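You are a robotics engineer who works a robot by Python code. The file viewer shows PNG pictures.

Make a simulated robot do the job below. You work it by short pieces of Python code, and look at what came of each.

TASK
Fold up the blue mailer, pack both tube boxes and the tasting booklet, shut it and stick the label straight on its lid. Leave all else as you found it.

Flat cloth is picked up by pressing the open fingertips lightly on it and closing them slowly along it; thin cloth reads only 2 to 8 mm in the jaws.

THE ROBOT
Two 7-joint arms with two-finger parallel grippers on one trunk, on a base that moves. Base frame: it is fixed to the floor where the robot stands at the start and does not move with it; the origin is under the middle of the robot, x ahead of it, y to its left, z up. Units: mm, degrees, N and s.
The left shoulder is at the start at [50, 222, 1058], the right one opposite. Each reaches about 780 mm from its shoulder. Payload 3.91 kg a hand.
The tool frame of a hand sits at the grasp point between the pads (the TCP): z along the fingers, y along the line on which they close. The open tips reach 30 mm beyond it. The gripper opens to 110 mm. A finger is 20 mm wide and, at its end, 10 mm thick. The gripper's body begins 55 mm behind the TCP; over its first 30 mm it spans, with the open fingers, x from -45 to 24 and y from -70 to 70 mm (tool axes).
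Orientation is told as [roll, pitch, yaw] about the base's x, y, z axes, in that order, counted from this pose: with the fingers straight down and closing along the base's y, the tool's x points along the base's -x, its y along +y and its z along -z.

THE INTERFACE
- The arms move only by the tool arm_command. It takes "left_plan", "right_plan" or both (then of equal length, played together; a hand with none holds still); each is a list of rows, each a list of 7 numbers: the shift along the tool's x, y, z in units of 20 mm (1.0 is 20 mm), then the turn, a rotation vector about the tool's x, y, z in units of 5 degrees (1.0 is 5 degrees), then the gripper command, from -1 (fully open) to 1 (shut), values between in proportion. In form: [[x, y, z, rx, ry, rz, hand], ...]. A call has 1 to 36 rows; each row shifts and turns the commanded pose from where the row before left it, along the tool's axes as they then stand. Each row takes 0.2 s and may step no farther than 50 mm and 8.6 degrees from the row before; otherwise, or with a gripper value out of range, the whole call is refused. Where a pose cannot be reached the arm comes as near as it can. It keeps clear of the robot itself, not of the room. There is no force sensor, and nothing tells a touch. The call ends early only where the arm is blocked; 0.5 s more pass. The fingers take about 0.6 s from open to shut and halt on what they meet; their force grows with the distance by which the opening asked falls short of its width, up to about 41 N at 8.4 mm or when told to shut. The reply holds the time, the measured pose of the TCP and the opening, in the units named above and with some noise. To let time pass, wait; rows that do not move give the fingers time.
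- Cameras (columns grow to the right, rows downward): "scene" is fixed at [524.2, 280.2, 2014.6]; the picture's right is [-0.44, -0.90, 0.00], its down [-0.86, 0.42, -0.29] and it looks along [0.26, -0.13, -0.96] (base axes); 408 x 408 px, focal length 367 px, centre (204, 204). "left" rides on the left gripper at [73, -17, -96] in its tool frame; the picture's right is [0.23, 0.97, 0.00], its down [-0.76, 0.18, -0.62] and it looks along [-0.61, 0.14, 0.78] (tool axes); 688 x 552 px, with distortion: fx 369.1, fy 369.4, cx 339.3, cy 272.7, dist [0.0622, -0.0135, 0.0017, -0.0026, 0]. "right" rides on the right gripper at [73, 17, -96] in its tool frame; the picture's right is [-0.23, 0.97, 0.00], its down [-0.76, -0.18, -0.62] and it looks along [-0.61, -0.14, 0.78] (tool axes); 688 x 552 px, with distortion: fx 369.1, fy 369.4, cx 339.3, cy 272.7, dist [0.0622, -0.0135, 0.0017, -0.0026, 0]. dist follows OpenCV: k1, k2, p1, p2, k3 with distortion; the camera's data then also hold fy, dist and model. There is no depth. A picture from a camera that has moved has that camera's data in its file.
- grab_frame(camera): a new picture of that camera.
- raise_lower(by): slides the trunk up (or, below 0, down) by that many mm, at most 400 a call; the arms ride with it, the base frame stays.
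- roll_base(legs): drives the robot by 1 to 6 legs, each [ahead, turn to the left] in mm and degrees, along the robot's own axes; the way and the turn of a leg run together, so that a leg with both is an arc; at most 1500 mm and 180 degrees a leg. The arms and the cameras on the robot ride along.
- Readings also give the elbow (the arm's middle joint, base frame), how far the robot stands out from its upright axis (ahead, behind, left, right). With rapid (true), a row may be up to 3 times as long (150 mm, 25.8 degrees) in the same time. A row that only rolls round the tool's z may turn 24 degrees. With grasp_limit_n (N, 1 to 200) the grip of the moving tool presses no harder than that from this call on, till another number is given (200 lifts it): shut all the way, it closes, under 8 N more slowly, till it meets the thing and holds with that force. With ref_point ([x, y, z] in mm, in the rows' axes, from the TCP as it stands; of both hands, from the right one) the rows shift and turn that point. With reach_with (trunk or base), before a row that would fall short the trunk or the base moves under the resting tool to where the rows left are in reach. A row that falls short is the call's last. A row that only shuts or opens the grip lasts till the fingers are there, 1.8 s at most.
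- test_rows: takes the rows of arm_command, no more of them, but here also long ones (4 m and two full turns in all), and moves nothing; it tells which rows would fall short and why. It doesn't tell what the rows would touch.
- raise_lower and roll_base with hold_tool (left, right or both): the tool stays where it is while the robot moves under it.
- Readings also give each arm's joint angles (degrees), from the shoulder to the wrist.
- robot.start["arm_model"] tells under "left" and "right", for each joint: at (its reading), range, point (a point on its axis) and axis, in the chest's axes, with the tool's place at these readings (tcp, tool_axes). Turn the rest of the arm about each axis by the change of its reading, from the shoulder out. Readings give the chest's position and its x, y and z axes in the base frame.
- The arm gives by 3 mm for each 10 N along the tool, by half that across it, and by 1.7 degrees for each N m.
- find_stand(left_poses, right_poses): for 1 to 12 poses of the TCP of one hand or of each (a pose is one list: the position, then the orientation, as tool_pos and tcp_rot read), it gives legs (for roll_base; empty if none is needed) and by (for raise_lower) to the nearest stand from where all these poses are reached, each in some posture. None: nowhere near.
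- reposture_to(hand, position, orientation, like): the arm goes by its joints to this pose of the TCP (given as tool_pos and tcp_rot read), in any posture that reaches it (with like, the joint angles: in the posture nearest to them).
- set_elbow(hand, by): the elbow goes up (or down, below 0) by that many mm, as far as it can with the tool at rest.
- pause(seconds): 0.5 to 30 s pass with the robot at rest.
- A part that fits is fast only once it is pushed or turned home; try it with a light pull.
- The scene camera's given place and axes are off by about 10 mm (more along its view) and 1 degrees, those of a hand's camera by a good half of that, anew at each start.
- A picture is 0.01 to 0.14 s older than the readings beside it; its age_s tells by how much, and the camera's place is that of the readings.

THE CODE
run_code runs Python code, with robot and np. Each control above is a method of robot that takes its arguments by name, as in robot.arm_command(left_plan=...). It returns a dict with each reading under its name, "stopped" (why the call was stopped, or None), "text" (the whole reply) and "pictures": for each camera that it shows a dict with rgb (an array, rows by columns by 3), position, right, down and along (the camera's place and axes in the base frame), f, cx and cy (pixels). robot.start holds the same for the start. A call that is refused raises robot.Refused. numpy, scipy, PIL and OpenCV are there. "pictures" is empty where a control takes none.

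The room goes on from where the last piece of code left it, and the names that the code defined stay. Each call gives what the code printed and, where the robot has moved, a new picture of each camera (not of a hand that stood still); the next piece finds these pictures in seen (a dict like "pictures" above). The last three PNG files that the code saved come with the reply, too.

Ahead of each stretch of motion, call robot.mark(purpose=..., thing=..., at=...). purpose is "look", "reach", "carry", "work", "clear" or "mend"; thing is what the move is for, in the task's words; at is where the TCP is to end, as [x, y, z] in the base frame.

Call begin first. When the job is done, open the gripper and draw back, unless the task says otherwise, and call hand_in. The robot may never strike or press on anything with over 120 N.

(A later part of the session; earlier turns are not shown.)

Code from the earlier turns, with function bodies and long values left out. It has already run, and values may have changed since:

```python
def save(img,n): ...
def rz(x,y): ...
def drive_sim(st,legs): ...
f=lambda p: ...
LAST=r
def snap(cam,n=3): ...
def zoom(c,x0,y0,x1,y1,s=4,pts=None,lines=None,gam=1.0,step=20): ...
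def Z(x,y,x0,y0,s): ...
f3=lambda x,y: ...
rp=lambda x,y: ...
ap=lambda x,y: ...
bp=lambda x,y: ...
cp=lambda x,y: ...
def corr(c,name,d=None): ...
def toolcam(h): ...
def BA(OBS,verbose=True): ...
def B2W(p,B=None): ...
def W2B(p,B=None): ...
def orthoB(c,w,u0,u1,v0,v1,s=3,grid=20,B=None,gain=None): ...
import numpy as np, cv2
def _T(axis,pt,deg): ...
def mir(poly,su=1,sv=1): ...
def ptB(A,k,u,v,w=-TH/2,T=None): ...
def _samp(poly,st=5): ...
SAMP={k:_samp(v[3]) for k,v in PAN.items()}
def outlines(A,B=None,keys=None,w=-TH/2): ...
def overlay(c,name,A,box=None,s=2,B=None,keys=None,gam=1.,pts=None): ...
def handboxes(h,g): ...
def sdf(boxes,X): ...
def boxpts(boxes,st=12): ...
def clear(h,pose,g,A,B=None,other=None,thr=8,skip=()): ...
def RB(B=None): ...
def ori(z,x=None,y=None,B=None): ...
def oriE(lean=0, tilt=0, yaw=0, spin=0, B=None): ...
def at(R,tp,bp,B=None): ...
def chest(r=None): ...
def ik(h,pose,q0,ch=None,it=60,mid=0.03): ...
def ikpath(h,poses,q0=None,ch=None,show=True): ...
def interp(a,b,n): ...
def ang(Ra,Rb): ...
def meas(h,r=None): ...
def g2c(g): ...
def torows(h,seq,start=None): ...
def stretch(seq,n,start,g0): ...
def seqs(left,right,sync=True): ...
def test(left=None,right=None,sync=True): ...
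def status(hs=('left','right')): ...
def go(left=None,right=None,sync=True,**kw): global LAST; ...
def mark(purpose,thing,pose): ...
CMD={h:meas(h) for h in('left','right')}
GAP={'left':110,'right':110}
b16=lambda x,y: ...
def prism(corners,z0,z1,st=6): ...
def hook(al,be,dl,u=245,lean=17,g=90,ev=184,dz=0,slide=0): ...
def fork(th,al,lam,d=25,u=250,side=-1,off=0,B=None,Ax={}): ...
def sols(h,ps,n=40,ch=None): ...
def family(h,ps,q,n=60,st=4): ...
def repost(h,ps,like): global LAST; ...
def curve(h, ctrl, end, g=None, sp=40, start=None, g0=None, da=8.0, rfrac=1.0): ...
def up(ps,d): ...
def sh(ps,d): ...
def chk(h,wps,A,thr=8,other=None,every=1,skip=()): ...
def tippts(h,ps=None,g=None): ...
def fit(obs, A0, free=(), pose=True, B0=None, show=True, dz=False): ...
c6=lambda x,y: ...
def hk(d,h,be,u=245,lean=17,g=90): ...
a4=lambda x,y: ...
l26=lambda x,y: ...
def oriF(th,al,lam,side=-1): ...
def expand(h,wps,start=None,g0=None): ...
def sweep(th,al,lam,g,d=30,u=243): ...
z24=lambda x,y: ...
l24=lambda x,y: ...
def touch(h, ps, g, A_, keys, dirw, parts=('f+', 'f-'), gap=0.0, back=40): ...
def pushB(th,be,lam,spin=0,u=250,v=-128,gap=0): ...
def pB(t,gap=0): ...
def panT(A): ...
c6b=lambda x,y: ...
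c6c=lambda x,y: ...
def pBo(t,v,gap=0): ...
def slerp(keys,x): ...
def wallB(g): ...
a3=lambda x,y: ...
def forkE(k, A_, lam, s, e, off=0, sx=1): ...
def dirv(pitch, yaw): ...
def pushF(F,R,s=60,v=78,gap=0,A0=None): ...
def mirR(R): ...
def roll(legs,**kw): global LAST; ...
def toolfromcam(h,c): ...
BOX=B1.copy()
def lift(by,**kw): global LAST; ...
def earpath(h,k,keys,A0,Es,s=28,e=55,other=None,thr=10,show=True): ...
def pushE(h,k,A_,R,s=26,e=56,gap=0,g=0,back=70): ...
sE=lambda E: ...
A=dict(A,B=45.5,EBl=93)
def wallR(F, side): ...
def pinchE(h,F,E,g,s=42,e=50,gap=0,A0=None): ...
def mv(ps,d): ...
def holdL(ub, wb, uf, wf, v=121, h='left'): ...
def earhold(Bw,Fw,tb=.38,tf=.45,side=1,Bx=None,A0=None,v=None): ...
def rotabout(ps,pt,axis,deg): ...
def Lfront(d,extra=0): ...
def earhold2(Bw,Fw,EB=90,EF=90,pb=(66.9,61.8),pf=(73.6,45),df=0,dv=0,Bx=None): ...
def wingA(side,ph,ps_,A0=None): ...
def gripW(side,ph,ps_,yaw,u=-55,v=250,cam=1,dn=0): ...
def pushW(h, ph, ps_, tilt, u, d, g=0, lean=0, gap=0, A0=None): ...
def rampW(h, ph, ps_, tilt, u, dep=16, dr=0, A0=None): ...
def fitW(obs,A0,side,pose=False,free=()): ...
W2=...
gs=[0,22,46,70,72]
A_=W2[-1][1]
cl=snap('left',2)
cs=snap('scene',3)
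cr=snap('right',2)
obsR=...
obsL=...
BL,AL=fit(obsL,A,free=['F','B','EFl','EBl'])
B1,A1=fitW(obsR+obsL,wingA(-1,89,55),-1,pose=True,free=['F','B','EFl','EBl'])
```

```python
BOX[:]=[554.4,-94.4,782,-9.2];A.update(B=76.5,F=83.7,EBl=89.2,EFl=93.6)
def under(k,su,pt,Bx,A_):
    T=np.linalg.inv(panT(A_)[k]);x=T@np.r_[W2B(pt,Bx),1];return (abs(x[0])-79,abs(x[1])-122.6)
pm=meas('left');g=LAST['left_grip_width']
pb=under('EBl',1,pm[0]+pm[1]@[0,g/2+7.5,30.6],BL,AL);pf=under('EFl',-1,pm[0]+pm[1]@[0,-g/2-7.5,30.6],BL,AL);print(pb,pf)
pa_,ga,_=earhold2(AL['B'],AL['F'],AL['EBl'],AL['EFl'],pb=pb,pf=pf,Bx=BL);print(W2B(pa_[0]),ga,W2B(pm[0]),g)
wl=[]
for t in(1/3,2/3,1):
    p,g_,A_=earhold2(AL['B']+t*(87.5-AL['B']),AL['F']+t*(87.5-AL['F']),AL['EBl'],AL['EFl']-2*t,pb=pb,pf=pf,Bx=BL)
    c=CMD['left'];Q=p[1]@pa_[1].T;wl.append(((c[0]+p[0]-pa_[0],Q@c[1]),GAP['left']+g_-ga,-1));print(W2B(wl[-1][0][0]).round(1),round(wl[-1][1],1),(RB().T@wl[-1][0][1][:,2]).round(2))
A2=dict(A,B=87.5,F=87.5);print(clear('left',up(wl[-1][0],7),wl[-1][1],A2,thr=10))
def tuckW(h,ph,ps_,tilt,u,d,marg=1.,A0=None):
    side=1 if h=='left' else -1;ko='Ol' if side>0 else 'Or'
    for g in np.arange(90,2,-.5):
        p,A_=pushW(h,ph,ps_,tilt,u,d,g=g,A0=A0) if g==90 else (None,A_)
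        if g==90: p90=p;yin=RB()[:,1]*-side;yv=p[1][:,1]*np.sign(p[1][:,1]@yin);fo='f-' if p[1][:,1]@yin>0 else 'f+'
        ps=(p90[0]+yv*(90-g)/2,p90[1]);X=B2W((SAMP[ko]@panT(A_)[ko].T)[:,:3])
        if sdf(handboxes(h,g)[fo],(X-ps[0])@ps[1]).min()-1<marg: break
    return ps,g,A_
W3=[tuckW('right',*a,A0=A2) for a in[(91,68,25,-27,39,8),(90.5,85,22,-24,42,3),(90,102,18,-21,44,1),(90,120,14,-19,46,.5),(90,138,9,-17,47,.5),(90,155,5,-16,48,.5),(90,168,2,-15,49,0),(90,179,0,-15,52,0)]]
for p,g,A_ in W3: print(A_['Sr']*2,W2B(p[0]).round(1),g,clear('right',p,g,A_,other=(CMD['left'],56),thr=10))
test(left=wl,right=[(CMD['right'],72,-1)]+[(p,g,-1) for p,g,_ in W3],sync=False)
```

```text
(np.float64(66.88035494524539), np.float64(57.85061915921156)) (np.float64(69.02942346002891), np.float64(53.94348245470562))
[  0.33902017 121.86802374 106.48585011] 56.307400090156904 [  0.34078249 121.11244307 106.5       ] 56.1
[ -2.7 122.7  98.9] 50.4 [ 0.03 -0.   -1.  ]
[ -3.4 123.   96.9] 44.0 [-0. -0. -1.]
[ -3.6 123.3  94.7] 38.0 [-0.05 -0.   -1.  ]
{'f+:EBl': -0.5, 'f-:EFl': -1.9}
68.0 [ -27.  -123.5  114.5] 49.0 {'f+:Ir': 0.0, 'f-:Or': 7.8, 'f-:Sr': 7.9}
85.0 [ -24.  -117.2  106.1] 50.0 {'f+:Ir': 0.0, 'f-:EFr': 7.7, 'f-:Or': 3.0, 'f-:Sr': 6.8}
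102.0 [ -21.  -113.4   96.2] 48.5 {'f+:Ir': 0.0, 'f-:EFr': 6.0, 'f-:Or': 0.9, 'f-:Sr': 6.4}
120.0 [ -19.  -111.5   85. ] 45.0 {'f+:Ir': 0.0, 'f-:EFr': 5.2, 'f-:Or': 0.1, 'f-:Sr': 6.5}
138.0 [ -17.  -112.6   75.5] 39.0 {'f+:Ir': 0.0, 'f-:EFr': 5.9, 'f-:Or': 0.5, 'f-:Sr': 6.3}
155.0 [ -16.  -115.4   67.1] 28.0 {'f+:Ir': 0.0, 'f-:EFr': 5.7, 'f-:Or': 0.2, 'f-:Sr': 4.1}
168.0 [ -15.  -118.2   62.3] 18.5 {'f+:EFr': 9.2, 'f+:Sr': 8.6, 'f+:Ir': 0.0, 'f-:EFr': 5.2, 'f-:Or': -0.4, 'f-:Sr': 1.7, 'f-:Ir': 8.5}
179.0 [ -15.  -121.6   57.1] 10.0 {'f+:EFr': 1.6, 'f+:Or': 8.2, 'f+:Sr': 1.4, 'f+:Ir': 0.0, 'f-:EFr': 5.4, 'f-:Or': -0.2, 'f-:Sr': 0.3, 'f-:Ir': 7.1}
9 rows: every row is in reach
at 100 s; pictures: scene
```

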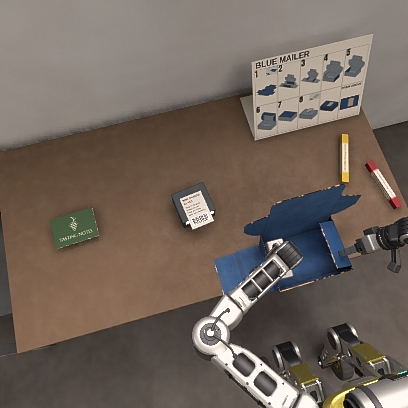

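```python
def regap(h,ps,g0,g):
    side=1 if h=='left' else -1;yv=ps[1][:,1]*np.sign(ps[1][:,1]@RB()[:,1]*-side);return (ps[0]+yv*(g0-g)/2,ps[1])
gs=[62,54,50,45,39,28]
wr=[(CMD['right'],72,-2)]+[(regap('right',p,g0,g),g,-1) for (p,g0,_),g in zip(W3,gs)]
mark('work','right inner wall of the mailer',wr[-1][0])
go(left=wl,right=wr,sync=False)
A.update(B=87.5,F=87.5);A_=W3[5][2]
cl=snap('left',2);cs=snap('scene',3);cr=snap('right',2)
save(overlay(cl,'left',A_,(0,0,688,400),1.6,gam=.6),'l.png');save(overlay(cs,'scene',A_,(200,165,408,325),5),'s.png');save(overlay(cr,'right',A_,(0,0,688,400),1.6,gam=.6),'r.png')
```

```text
left joints allow a turn about the tool's z of: [140.0, -220.0]
right joints allow a turn about the tool's z of: [110.0, -240.0]
t 102.0 rows 8
left tcpB [ -2.5 122.4 102.2] meas-cmd [ 1.1 -1.   7.5] rot [-0.3 -0.8  0.3] g 37.1 q [74.9, 37.1, -92.0, 98.4, 78.3, -81.5, -29.8]
right tcpB [ -17.1 -114.1   69.4] meas-cmd [-1.1  1.3  2.3] rot [ 0.4 -0.2  0.2] g 28.4 q [68.1, 32.9, -90.5, 99.1, 71.6, -76.0, 67.7]
at 102 s; pictures: scene, right, left, l.png, s.png, r.png
```

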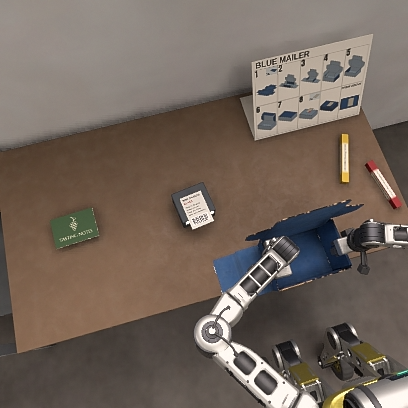

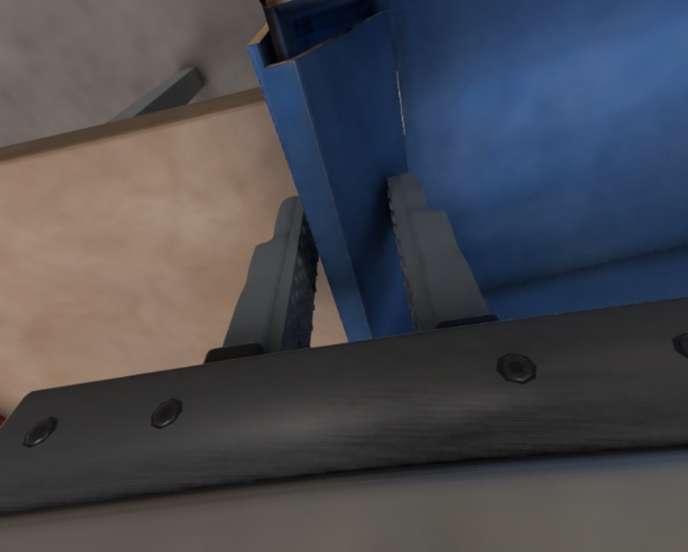

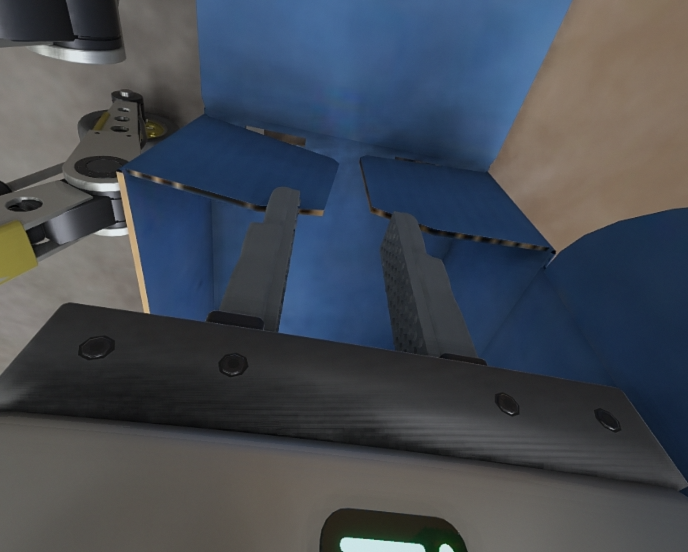

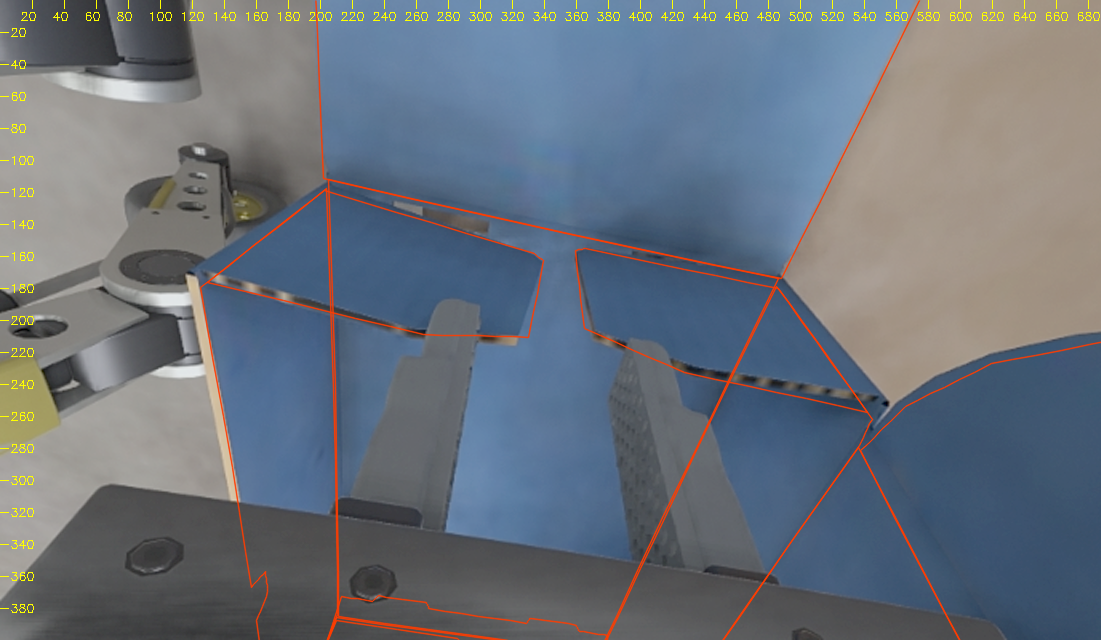

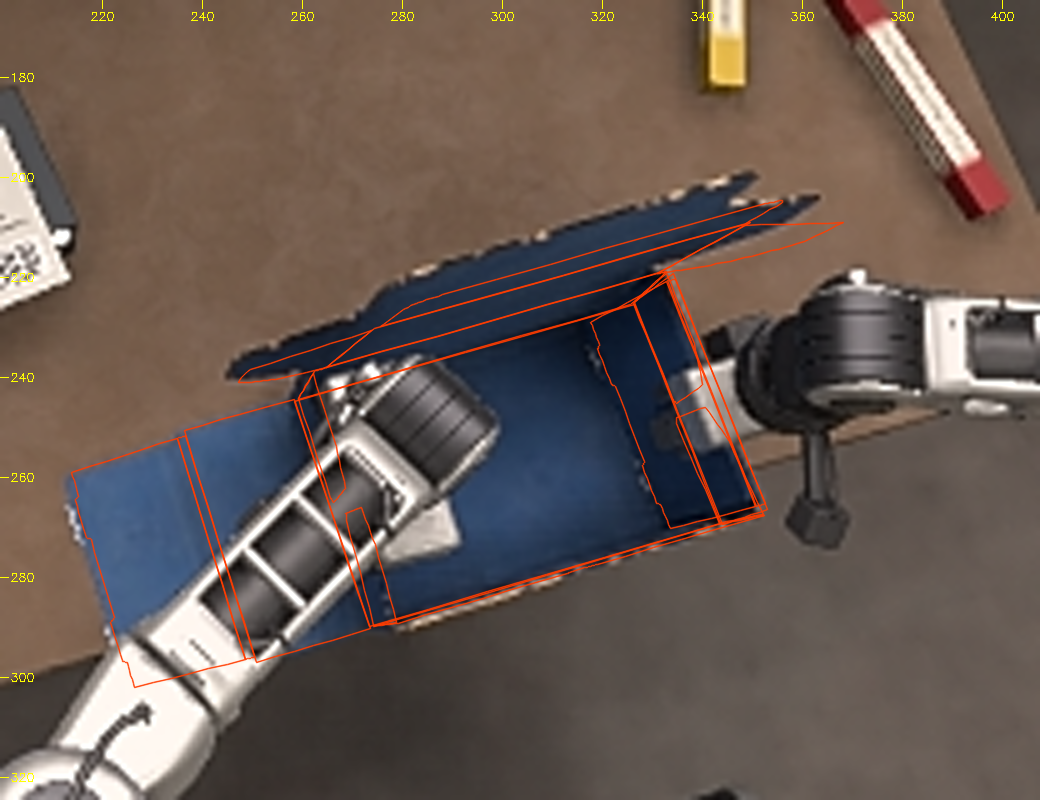

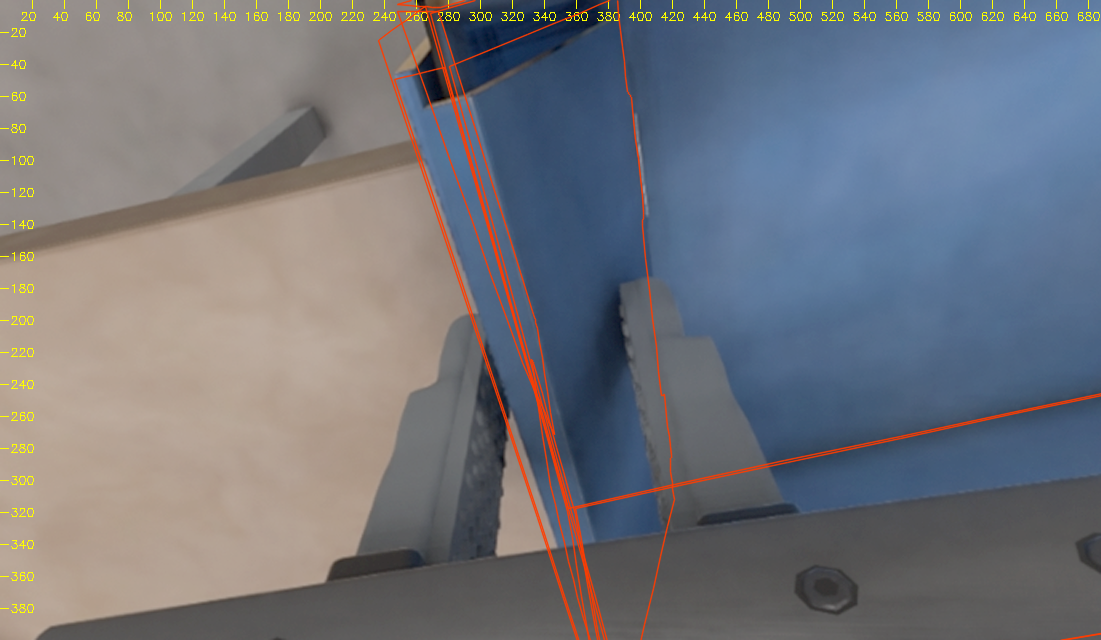

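```python
cr=snap('right',6)
save(zoom(cr,220,0,460,210,5,gam=.45),'r1.png');save(zoom(cs,300,205,380,285,10,gam=.6),'s.png');print(LAST['text'])
```

```text
t: 102.0
left_tool_pos: [571.5, 26.8, 884.2]
left_tcp_rot: [-1.9, -0.5, -100.7]
left_grip_width: 37.1
left_joint angles: [74.9, 37.1, -92.0, 98.4, 78.3, -81.5, -29.8]
left_elbow: [466.7, 287.6, 1125.1]
right_tool_pos: [519.3, -204.3, 851.4]
right_tcp_rot: [5.4, -0.2, -9.0]
right_grip_width: 28.4
right_joint angles: [68.1, 32.9, -90.5, 99.1, 71.6, -76.0, 67.7]
right_elbow: [356.1, -453.9, 1091.9]
left joints allow a turn about the tool's z of: [140.0, -220.0]
right joints allow a turn about the tool's z of: [110.0, -240.0]
trunk travel left (down, up): [-433.0, 50.0]
robot x, y, heading: [125.9, -49.8, -8.3]
stands out: [492.0, 293.0, 447.0, 426.0]
chest position: [121.4, -48.3, 1189.4]
chest axes: [[0.9882, -0.1533, 0.0012], [0.1533, 0.9882, 0.0001], [-0.0012, 0.0, 1.0]]
at 102 s; pictures: r1.png, s.png
```

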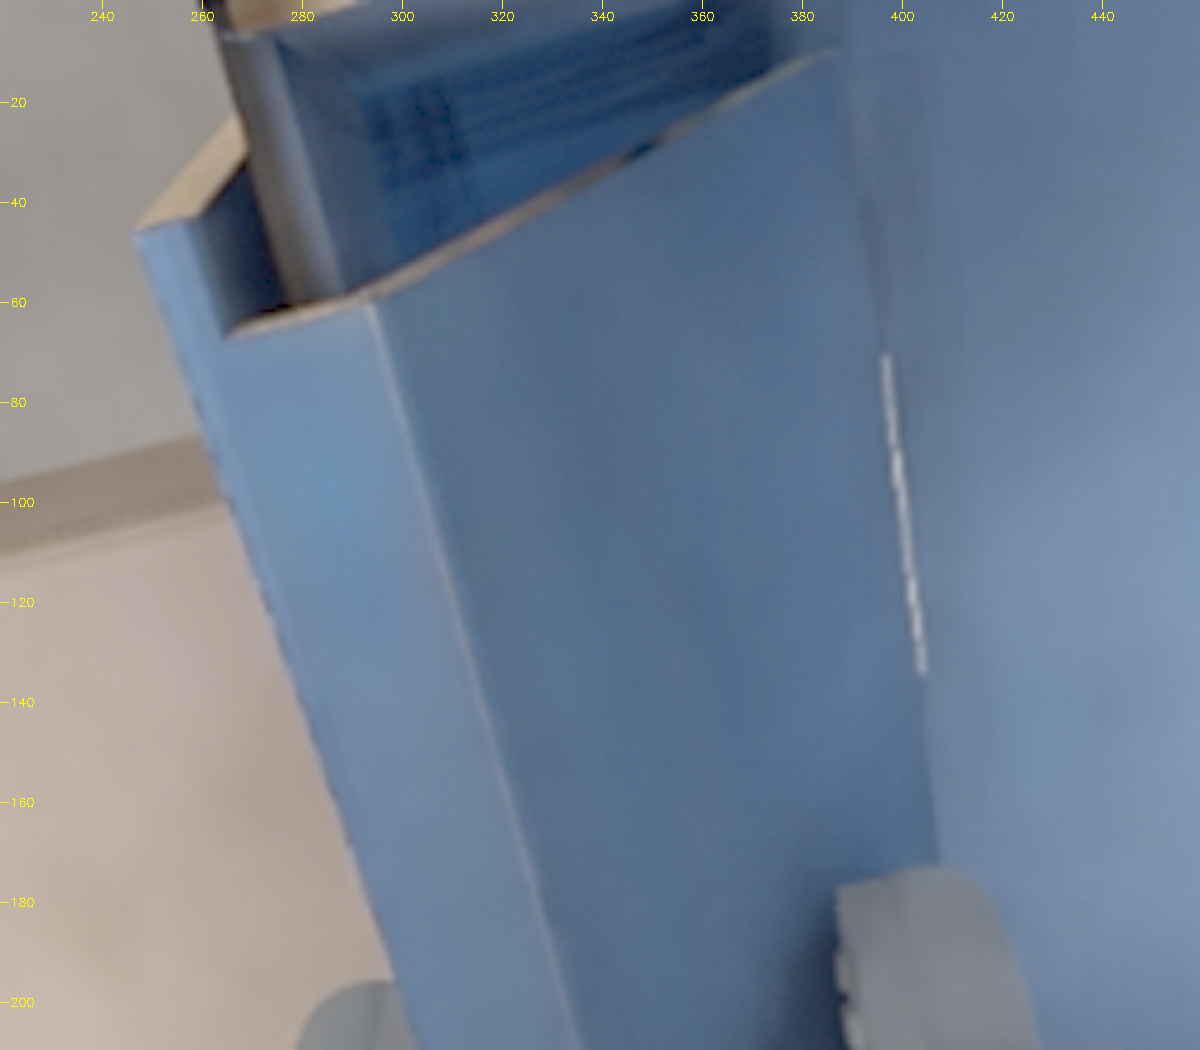

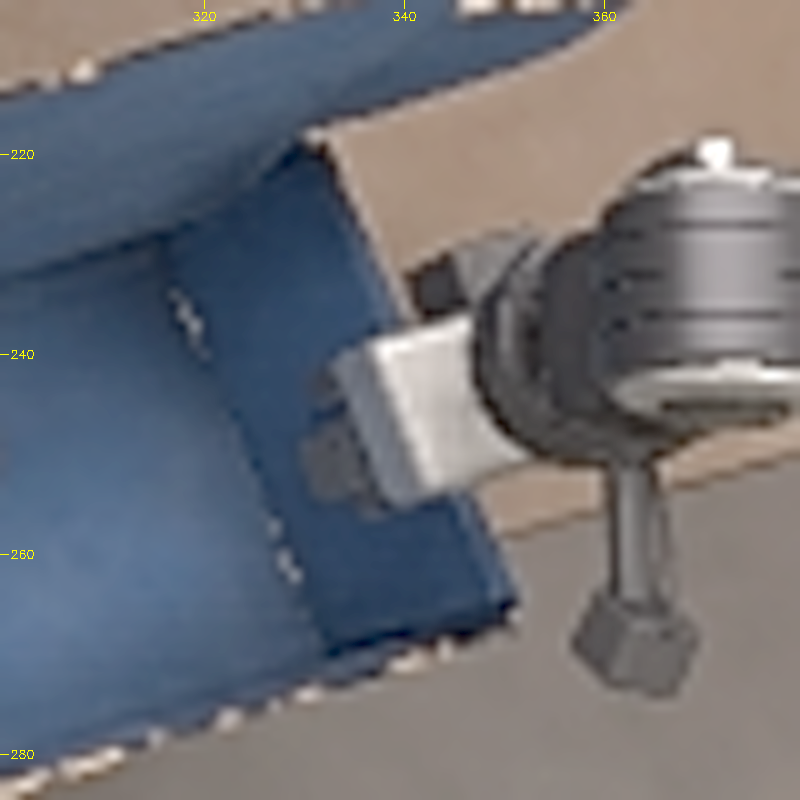

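```python
pA,gA,_=W3[6];pZ,gZ,A_=W3[7]
pZ=sh(pZ,(0,.5,0))
wr=[(pA,18.5,-1),(sh(pZ,(0,.5,2)),12,-1),(sh(pZ,(0,-.7,-1)),6,-1),(sh(pZ,(0,-.7,-4)),6,-1),(sh(pZ,(0,-.7,-7)),6,-2)]
go(right=wr);print(LAST['text'][:300])
cl=snap('left',2);cs=snap('scene',3);cr=snap('right',6)
save(zoom(cr,220,0,460,260,4,gam=.45),'r1.png');save(zoom(cs,300,205,380,285,10,gam=.6),'s.png')
```

```text
right joints allow a turn about the tool's z of: [110.0, -240.0]
t 103.4 rows 6
right tcpB [ -17.1 -115.2   66.7] meas-cmd [-2.1  6.6 16.6] rot [ 2.  -0.4  0.6] g 16.8 q [68.7, 30.9, -91.5, 97.7, 70.6, -78.4, 68.4]
t: 103.4
left_tool_pos: [571.3, 27.0, 884.4]
left_tcp_rot: [-1.5, -0.5, -100.8]
left_grip_width: 37.1
left_joint angles: [74.8, 37.1, -92.0, 98.2, 78.0, -81.2, -29.8]
left_elbow: [468.4, 288.7, 1123.3]
right_tool_pos: [519.1, -205.4, 848.7]
right_tcp_rot: [2.0, -0.4, -8.6]
right_grip_width: 16.8
rig
at 103 s; pictures: scene, right, r1.png, s.png
```

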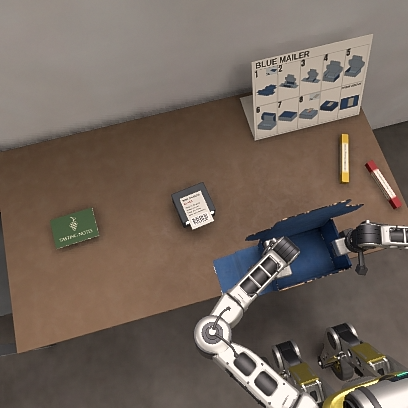

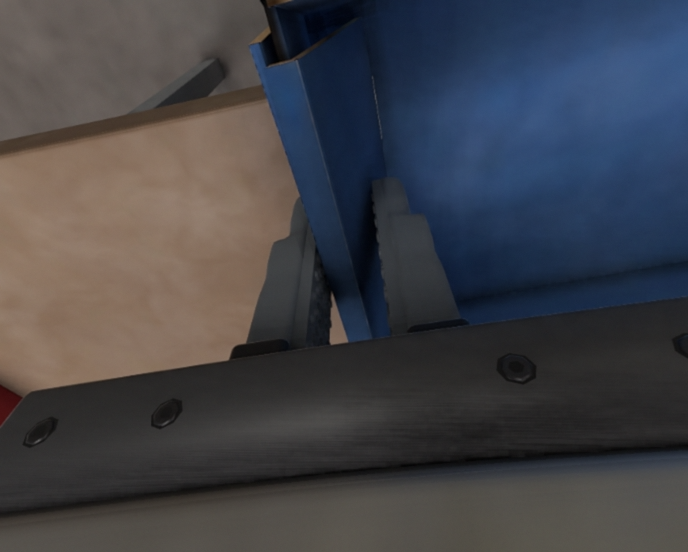

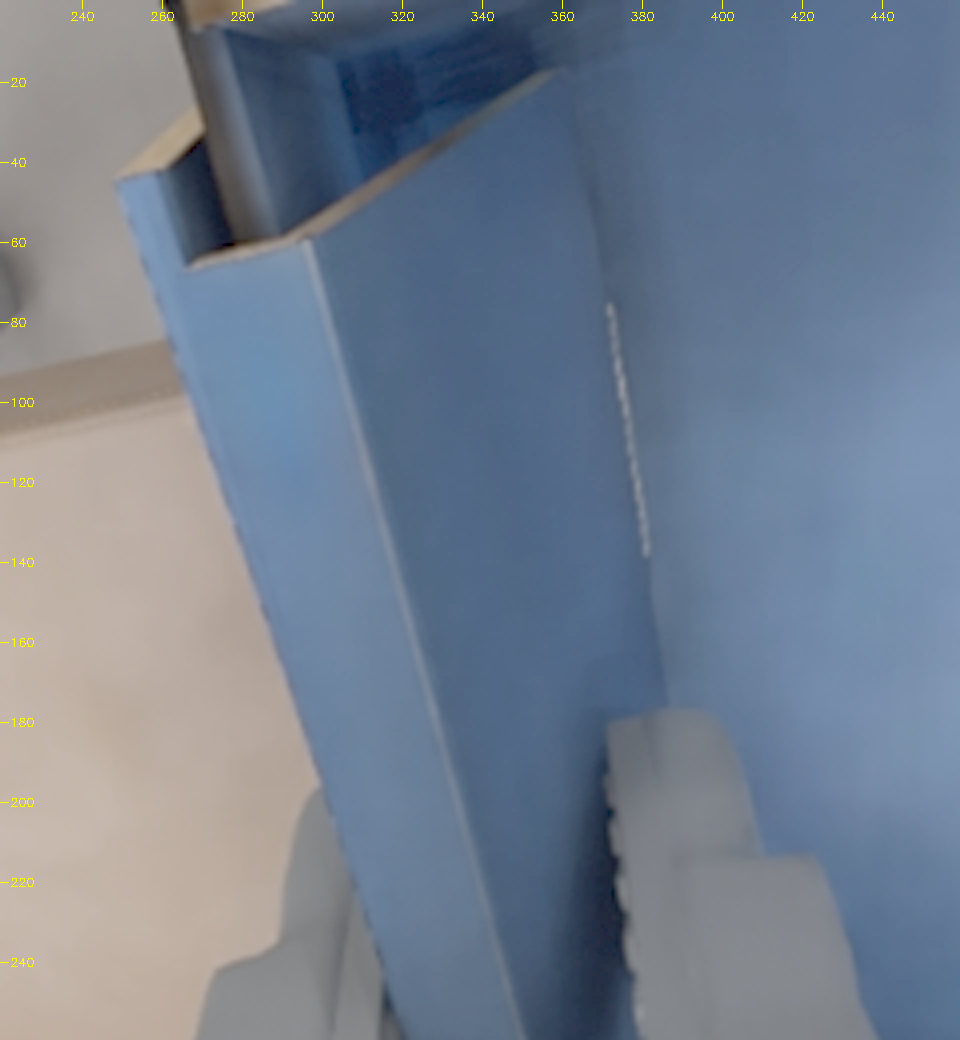

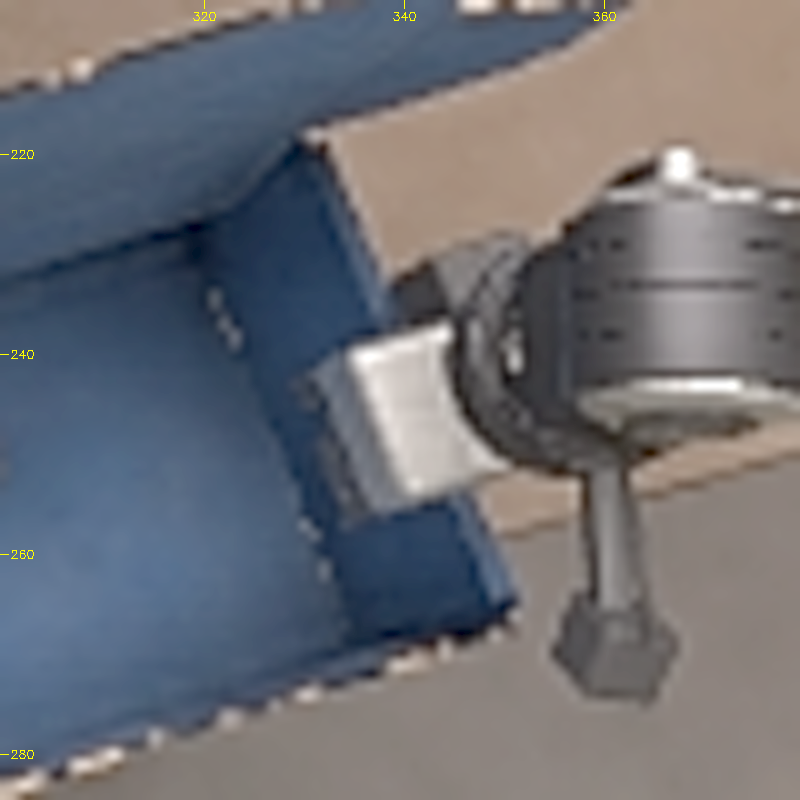

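```python
p=(B2W([-16,-118,67.5]),pZ[1])
go(right=[(p,6,-2),(p,6,-1)])
cl=snap('left',2);cs=snap('scene',3);cr=snap('right',6)
save(zoom(cr,220,0,460,260,4,gam=.45),'r1.png');save(zoom(cs,300,205,380,285,10,gam=.6),'s.png')
```

```text
right joints allow a turn about the tool's z of: [130.0, -240.0]
t 104.6 rows 3
right tcpB [ -16.9 -118.7   70.1] meas-cmd [-0.9 -0.7  2.6] rot [ 0.3 -0.3  0.3] g 9.1 q [69.2, 30.7, -91.6, 98.2, 70.3, -80.4, 69.4]
at 105 s; pictures: scene, right, r1.png, s.png
```

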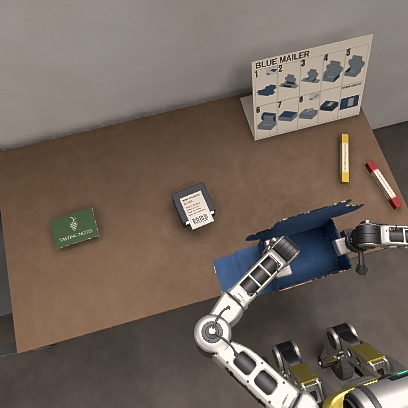

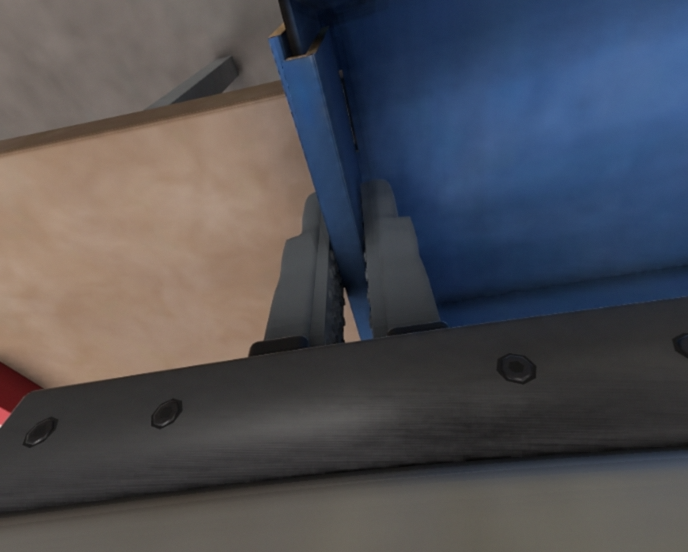

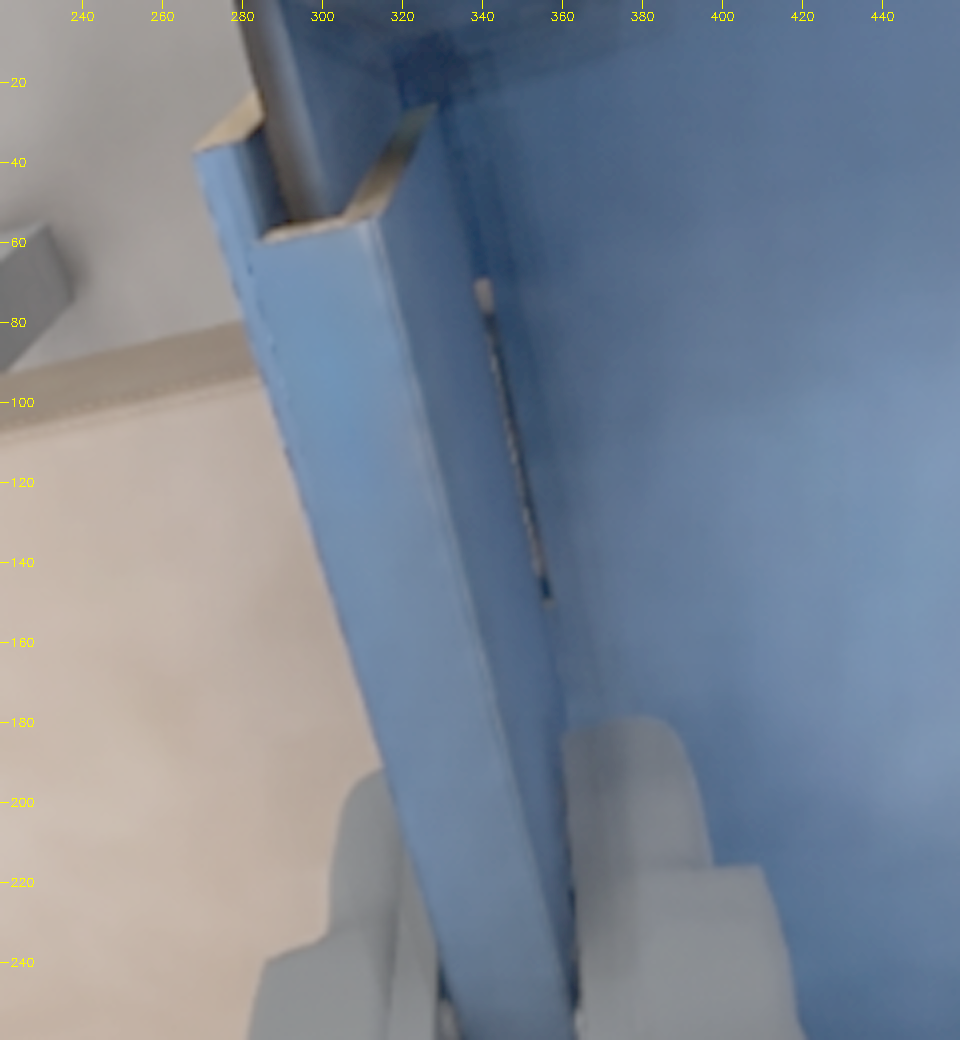

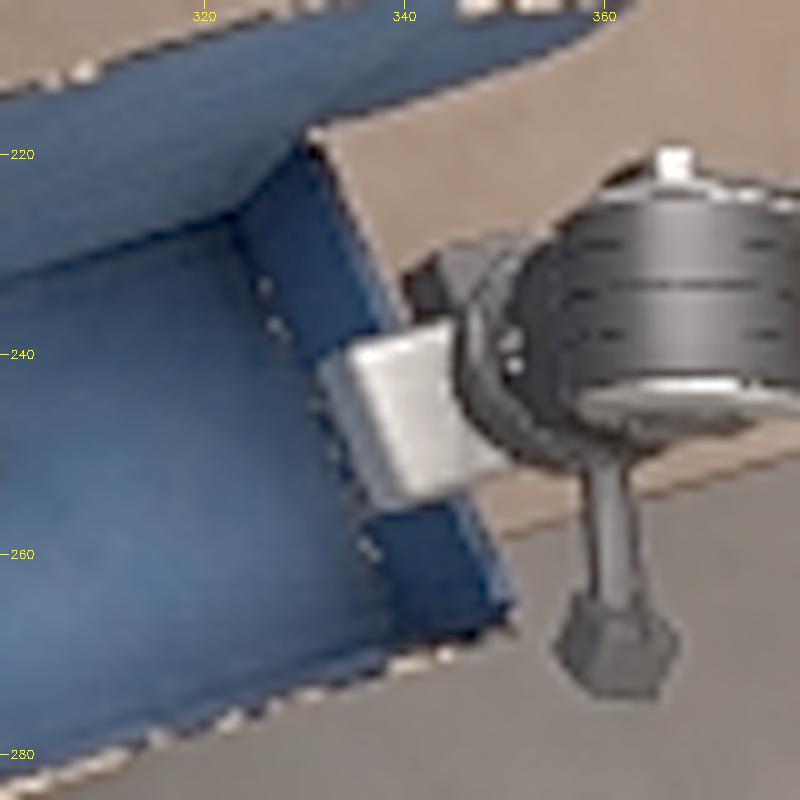

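```python
cr_before=cr
p2=(B2W([-16,-118.5,57]),pZ[1])
go(right=[(p2,6,-3),(p2,6,-1)]);print(LAST['text'][:120])
cl=snap('left',2);cs=snap('scene',6);cr=snap('right',6)
save(zoom(cr,220,0,460,260,4,gam=.45),'r1.png');save(zoom(cs,300,205,380,285,10,gam=.6),'s.png')
```

```text
right joints allow a turn about the tool's z of: [140.0, -240.0]
t 105.6 rows 4
right tcpB [ -15.1 -118.7   67.3] meas-cmd [ 0.9 -0.2 10.3] rot [ 0.1 -0.3  0.5] g 9.0 q [68.8, 30.4, -91.7, 97.5, 70.0, -80.1, 68.9]
t: 105.6
left_tool_pos: [571.2, 26.8, 884.4]
left_tcp_rot: [-1.8, -0.4, -100.8]
left_grip_width: 37.2
left_joint angles:
at 106 s; pictures: scene, r1.png, s.png
```

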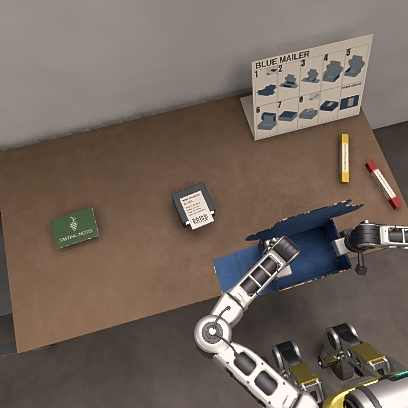

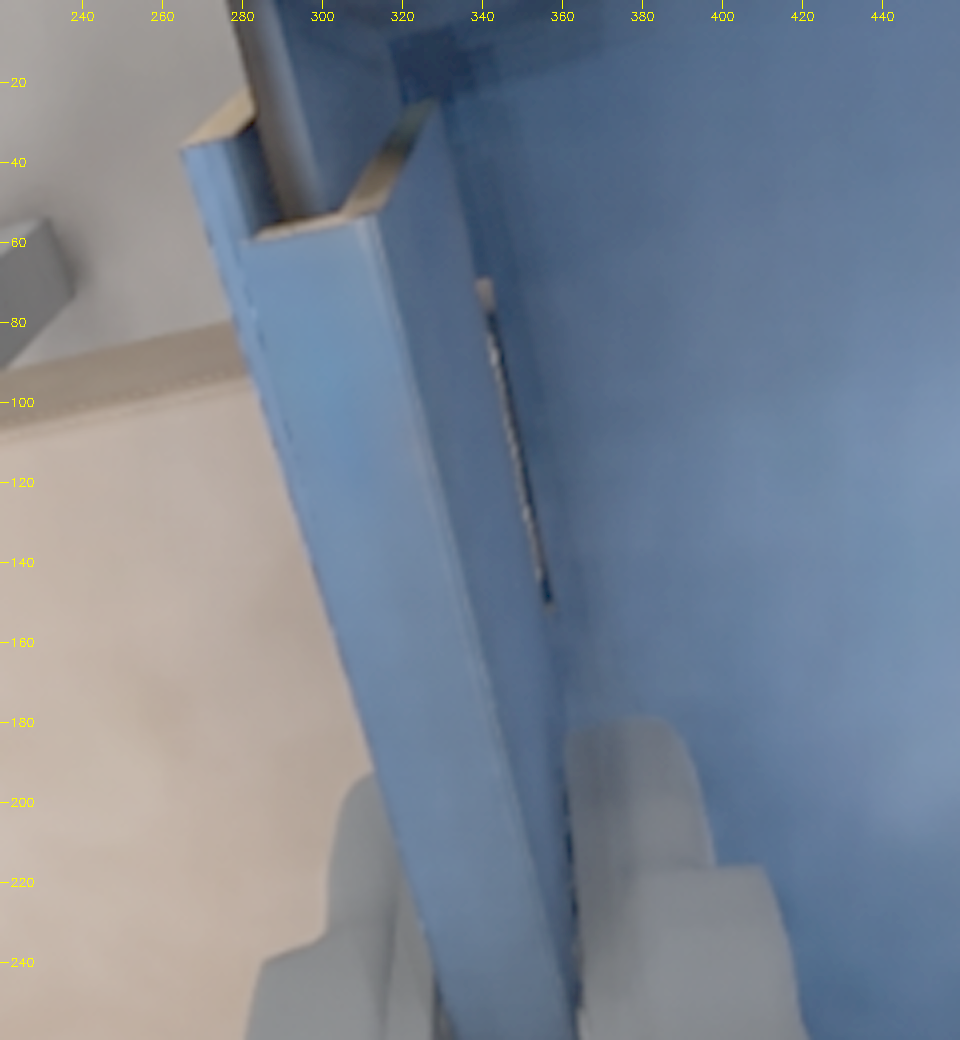

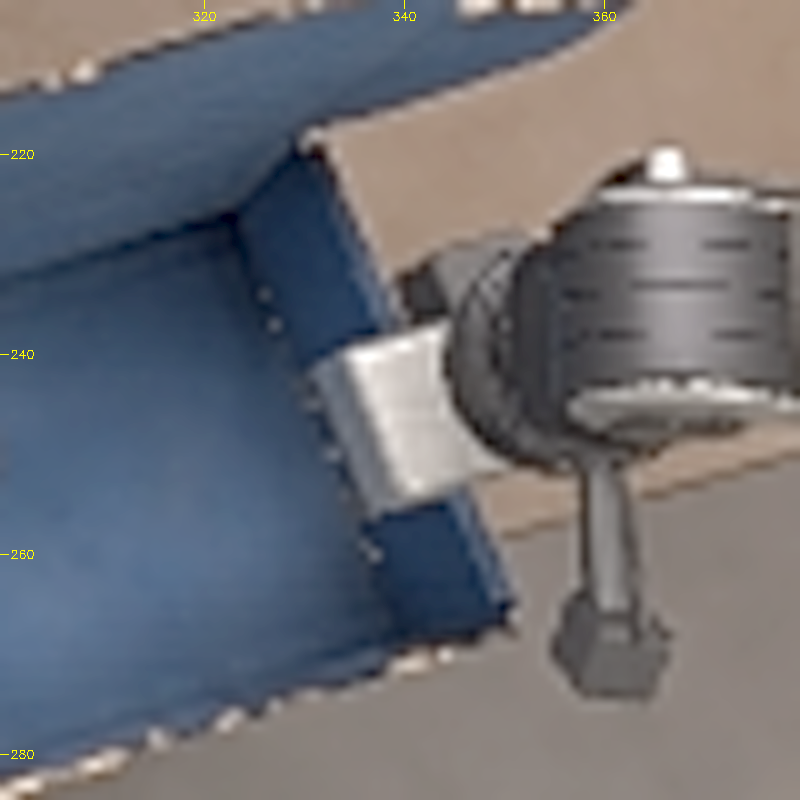

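```python
p3=(B2W([-16,-118.5,67]),pZ[1])
go(right=[(p3,6,-1),(p3,22,-2)])
cs=snap('scene',6);cr=snap('right',6)
save(zoom(cr,220,0,460,260,4,gam=.45),'r1.png');save(zoom(cs,300,205,380,285,10,gam=.6),'s.png')
```

```text
right joints allow a turn about the tool's z of: [130.0, -240.0]
t 106.5 rows 3
right tcpB [ -15.8 -119.7   67.9] meas-cmd [ 0.2 -1.2  0.9] rot [ 0.2 -0.2  0.1] g 22.2 q [68.9, 30.6, -91.5, 97.9, 70.1, -80.6, 69.5]
at 107 s; pictures: scene, right, r1.png, s.png
```

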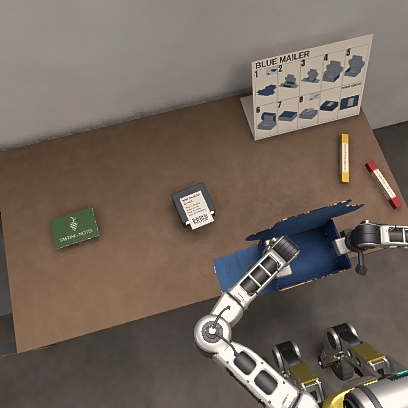

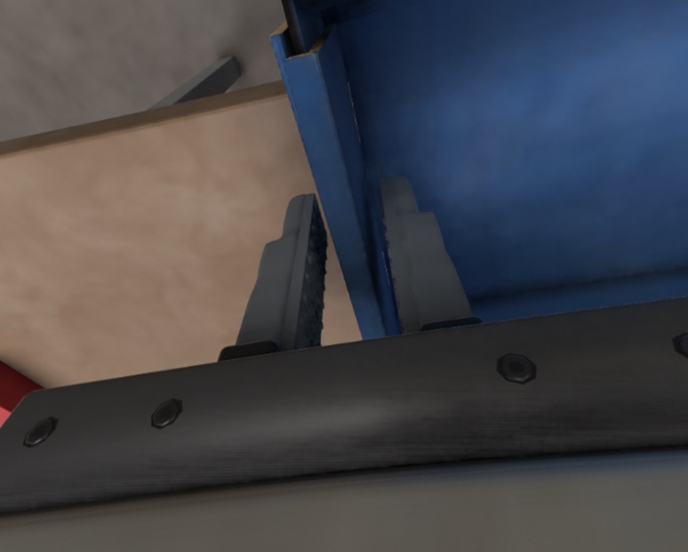

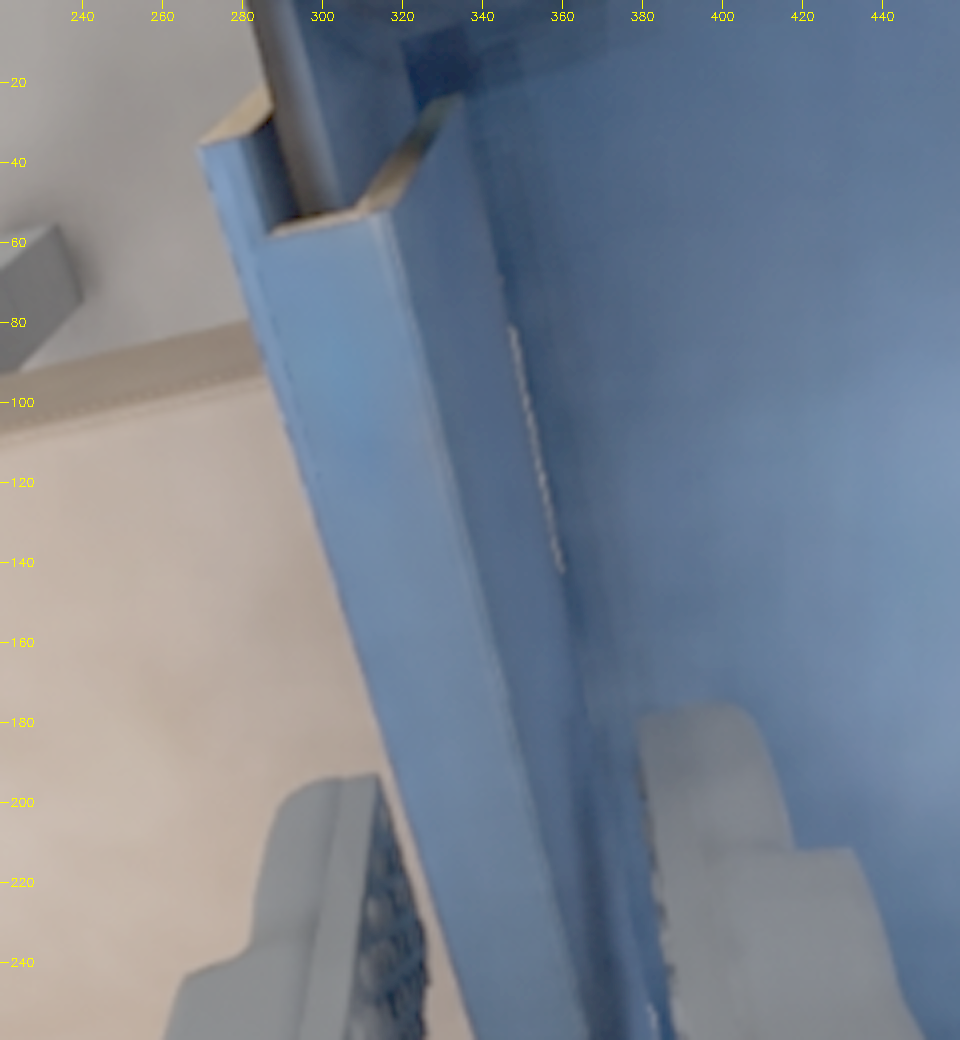

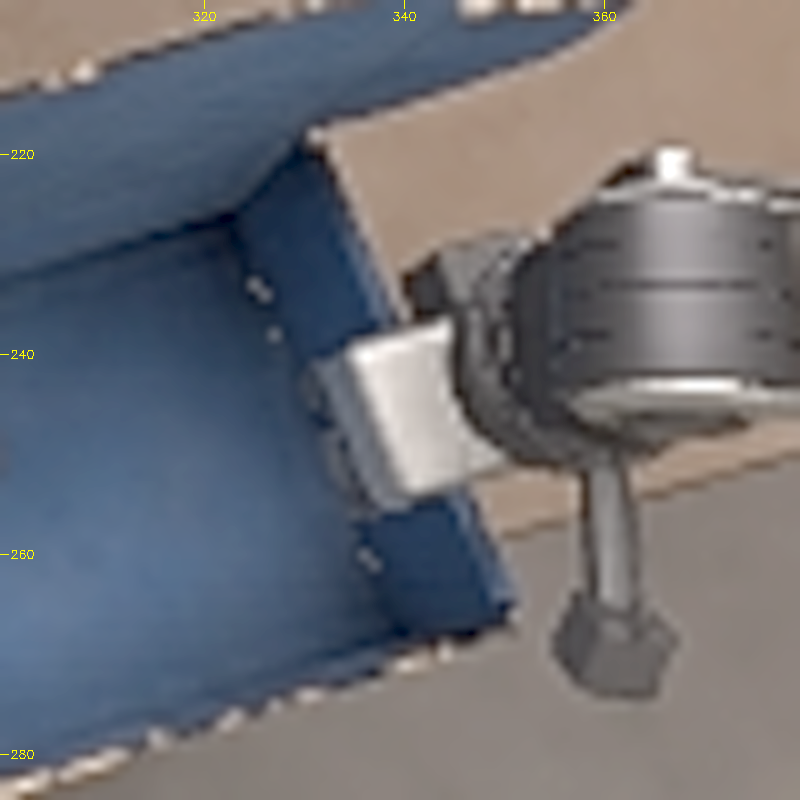

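```python
Rp=oriE(tilt=-10)
pt=at(Rp,(0,0,30),[-2,-115.7,81.3]);print(W2B(pt[0]))
wr=[(sh(p3,(4,1,28)),22,-1),(sh(up(pt,9),(-4,-3,0)),20,-1),(up(pt,8),0,-1),(up(pt,3),0,-1),(up(pt,-9),0,-2)]
for i,(ps,g) in enumerate(expand('right',wr)): print(i,W2B(ps[0]).round(),clear('right',ps,g,wingA(-1,90,180,dict(A,B=85,lid=4)),thr=5,other=(CMD['left'],38)))
mark('work','top of the right side wall of the mailer',pt)
go(right=wr);print(LAST['text'][:100])
cl=snap('left',2);cs=snap('scene',6);cr=snap('right',6)
save(zoom(cr,220,0,460,300,3.5,gam=.45),'r1.png');save(zoom(cs,300,205,380,285,10,gam=.6),'s.png')
```

```text
[  -2.         -110.49055467  110.84423259]
0 [ -12. -118.   95.] {'f-:Or': 1.7, 'f-:Sr': 2.2}
1 [  -9. -115.  107.] {'f-:Or': 1.7, 'f-:Sr': 2.2}
2 [  -6. -113.  120.] {}
3 [  -2. -110.  119.] {}
4 [  -2. -110.  114.] {'f+:Sr': 4.9, 'f-:Sr': 4.4, 'f-:Ir': 4.8}
5 [  -2. -110.  108.] {'f+:Sr': 2.4, 'f+:Ir': 1.9, 'f-:Or': 0.6, 'f-:Sr': -1.5, 'f-:Ir': -1.1}
6 [  -2. -110.  102.] {'f+:Sr': 3.5, 'f+:Ir': 2.2, 'f-:Or': 0.2, 'f-:Sr': -5.5, 'f-:Ir': -4.9}
right joints allow a turn about the tool's z of: [110.0, -240.0]
t 108.4 rows 7
right tcpB [  -2.2 -110.1  109.8] meas-cmd [-0.2  0.4  8. ] rot [ 0.  -0.1  0.1] g 0.1 q [75.6, 23.2, -92.7, 93.4, 73.1, -92.1, 71.8]
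t: 108.4
left_tool_pos: [571.3, 26.6, 884.3]
left_tcp_rot: [-1.7, -0.4, -100.8]
left_grip_width: 36.
at 108 s; pictures: scene, right, r1.png, s.png
```

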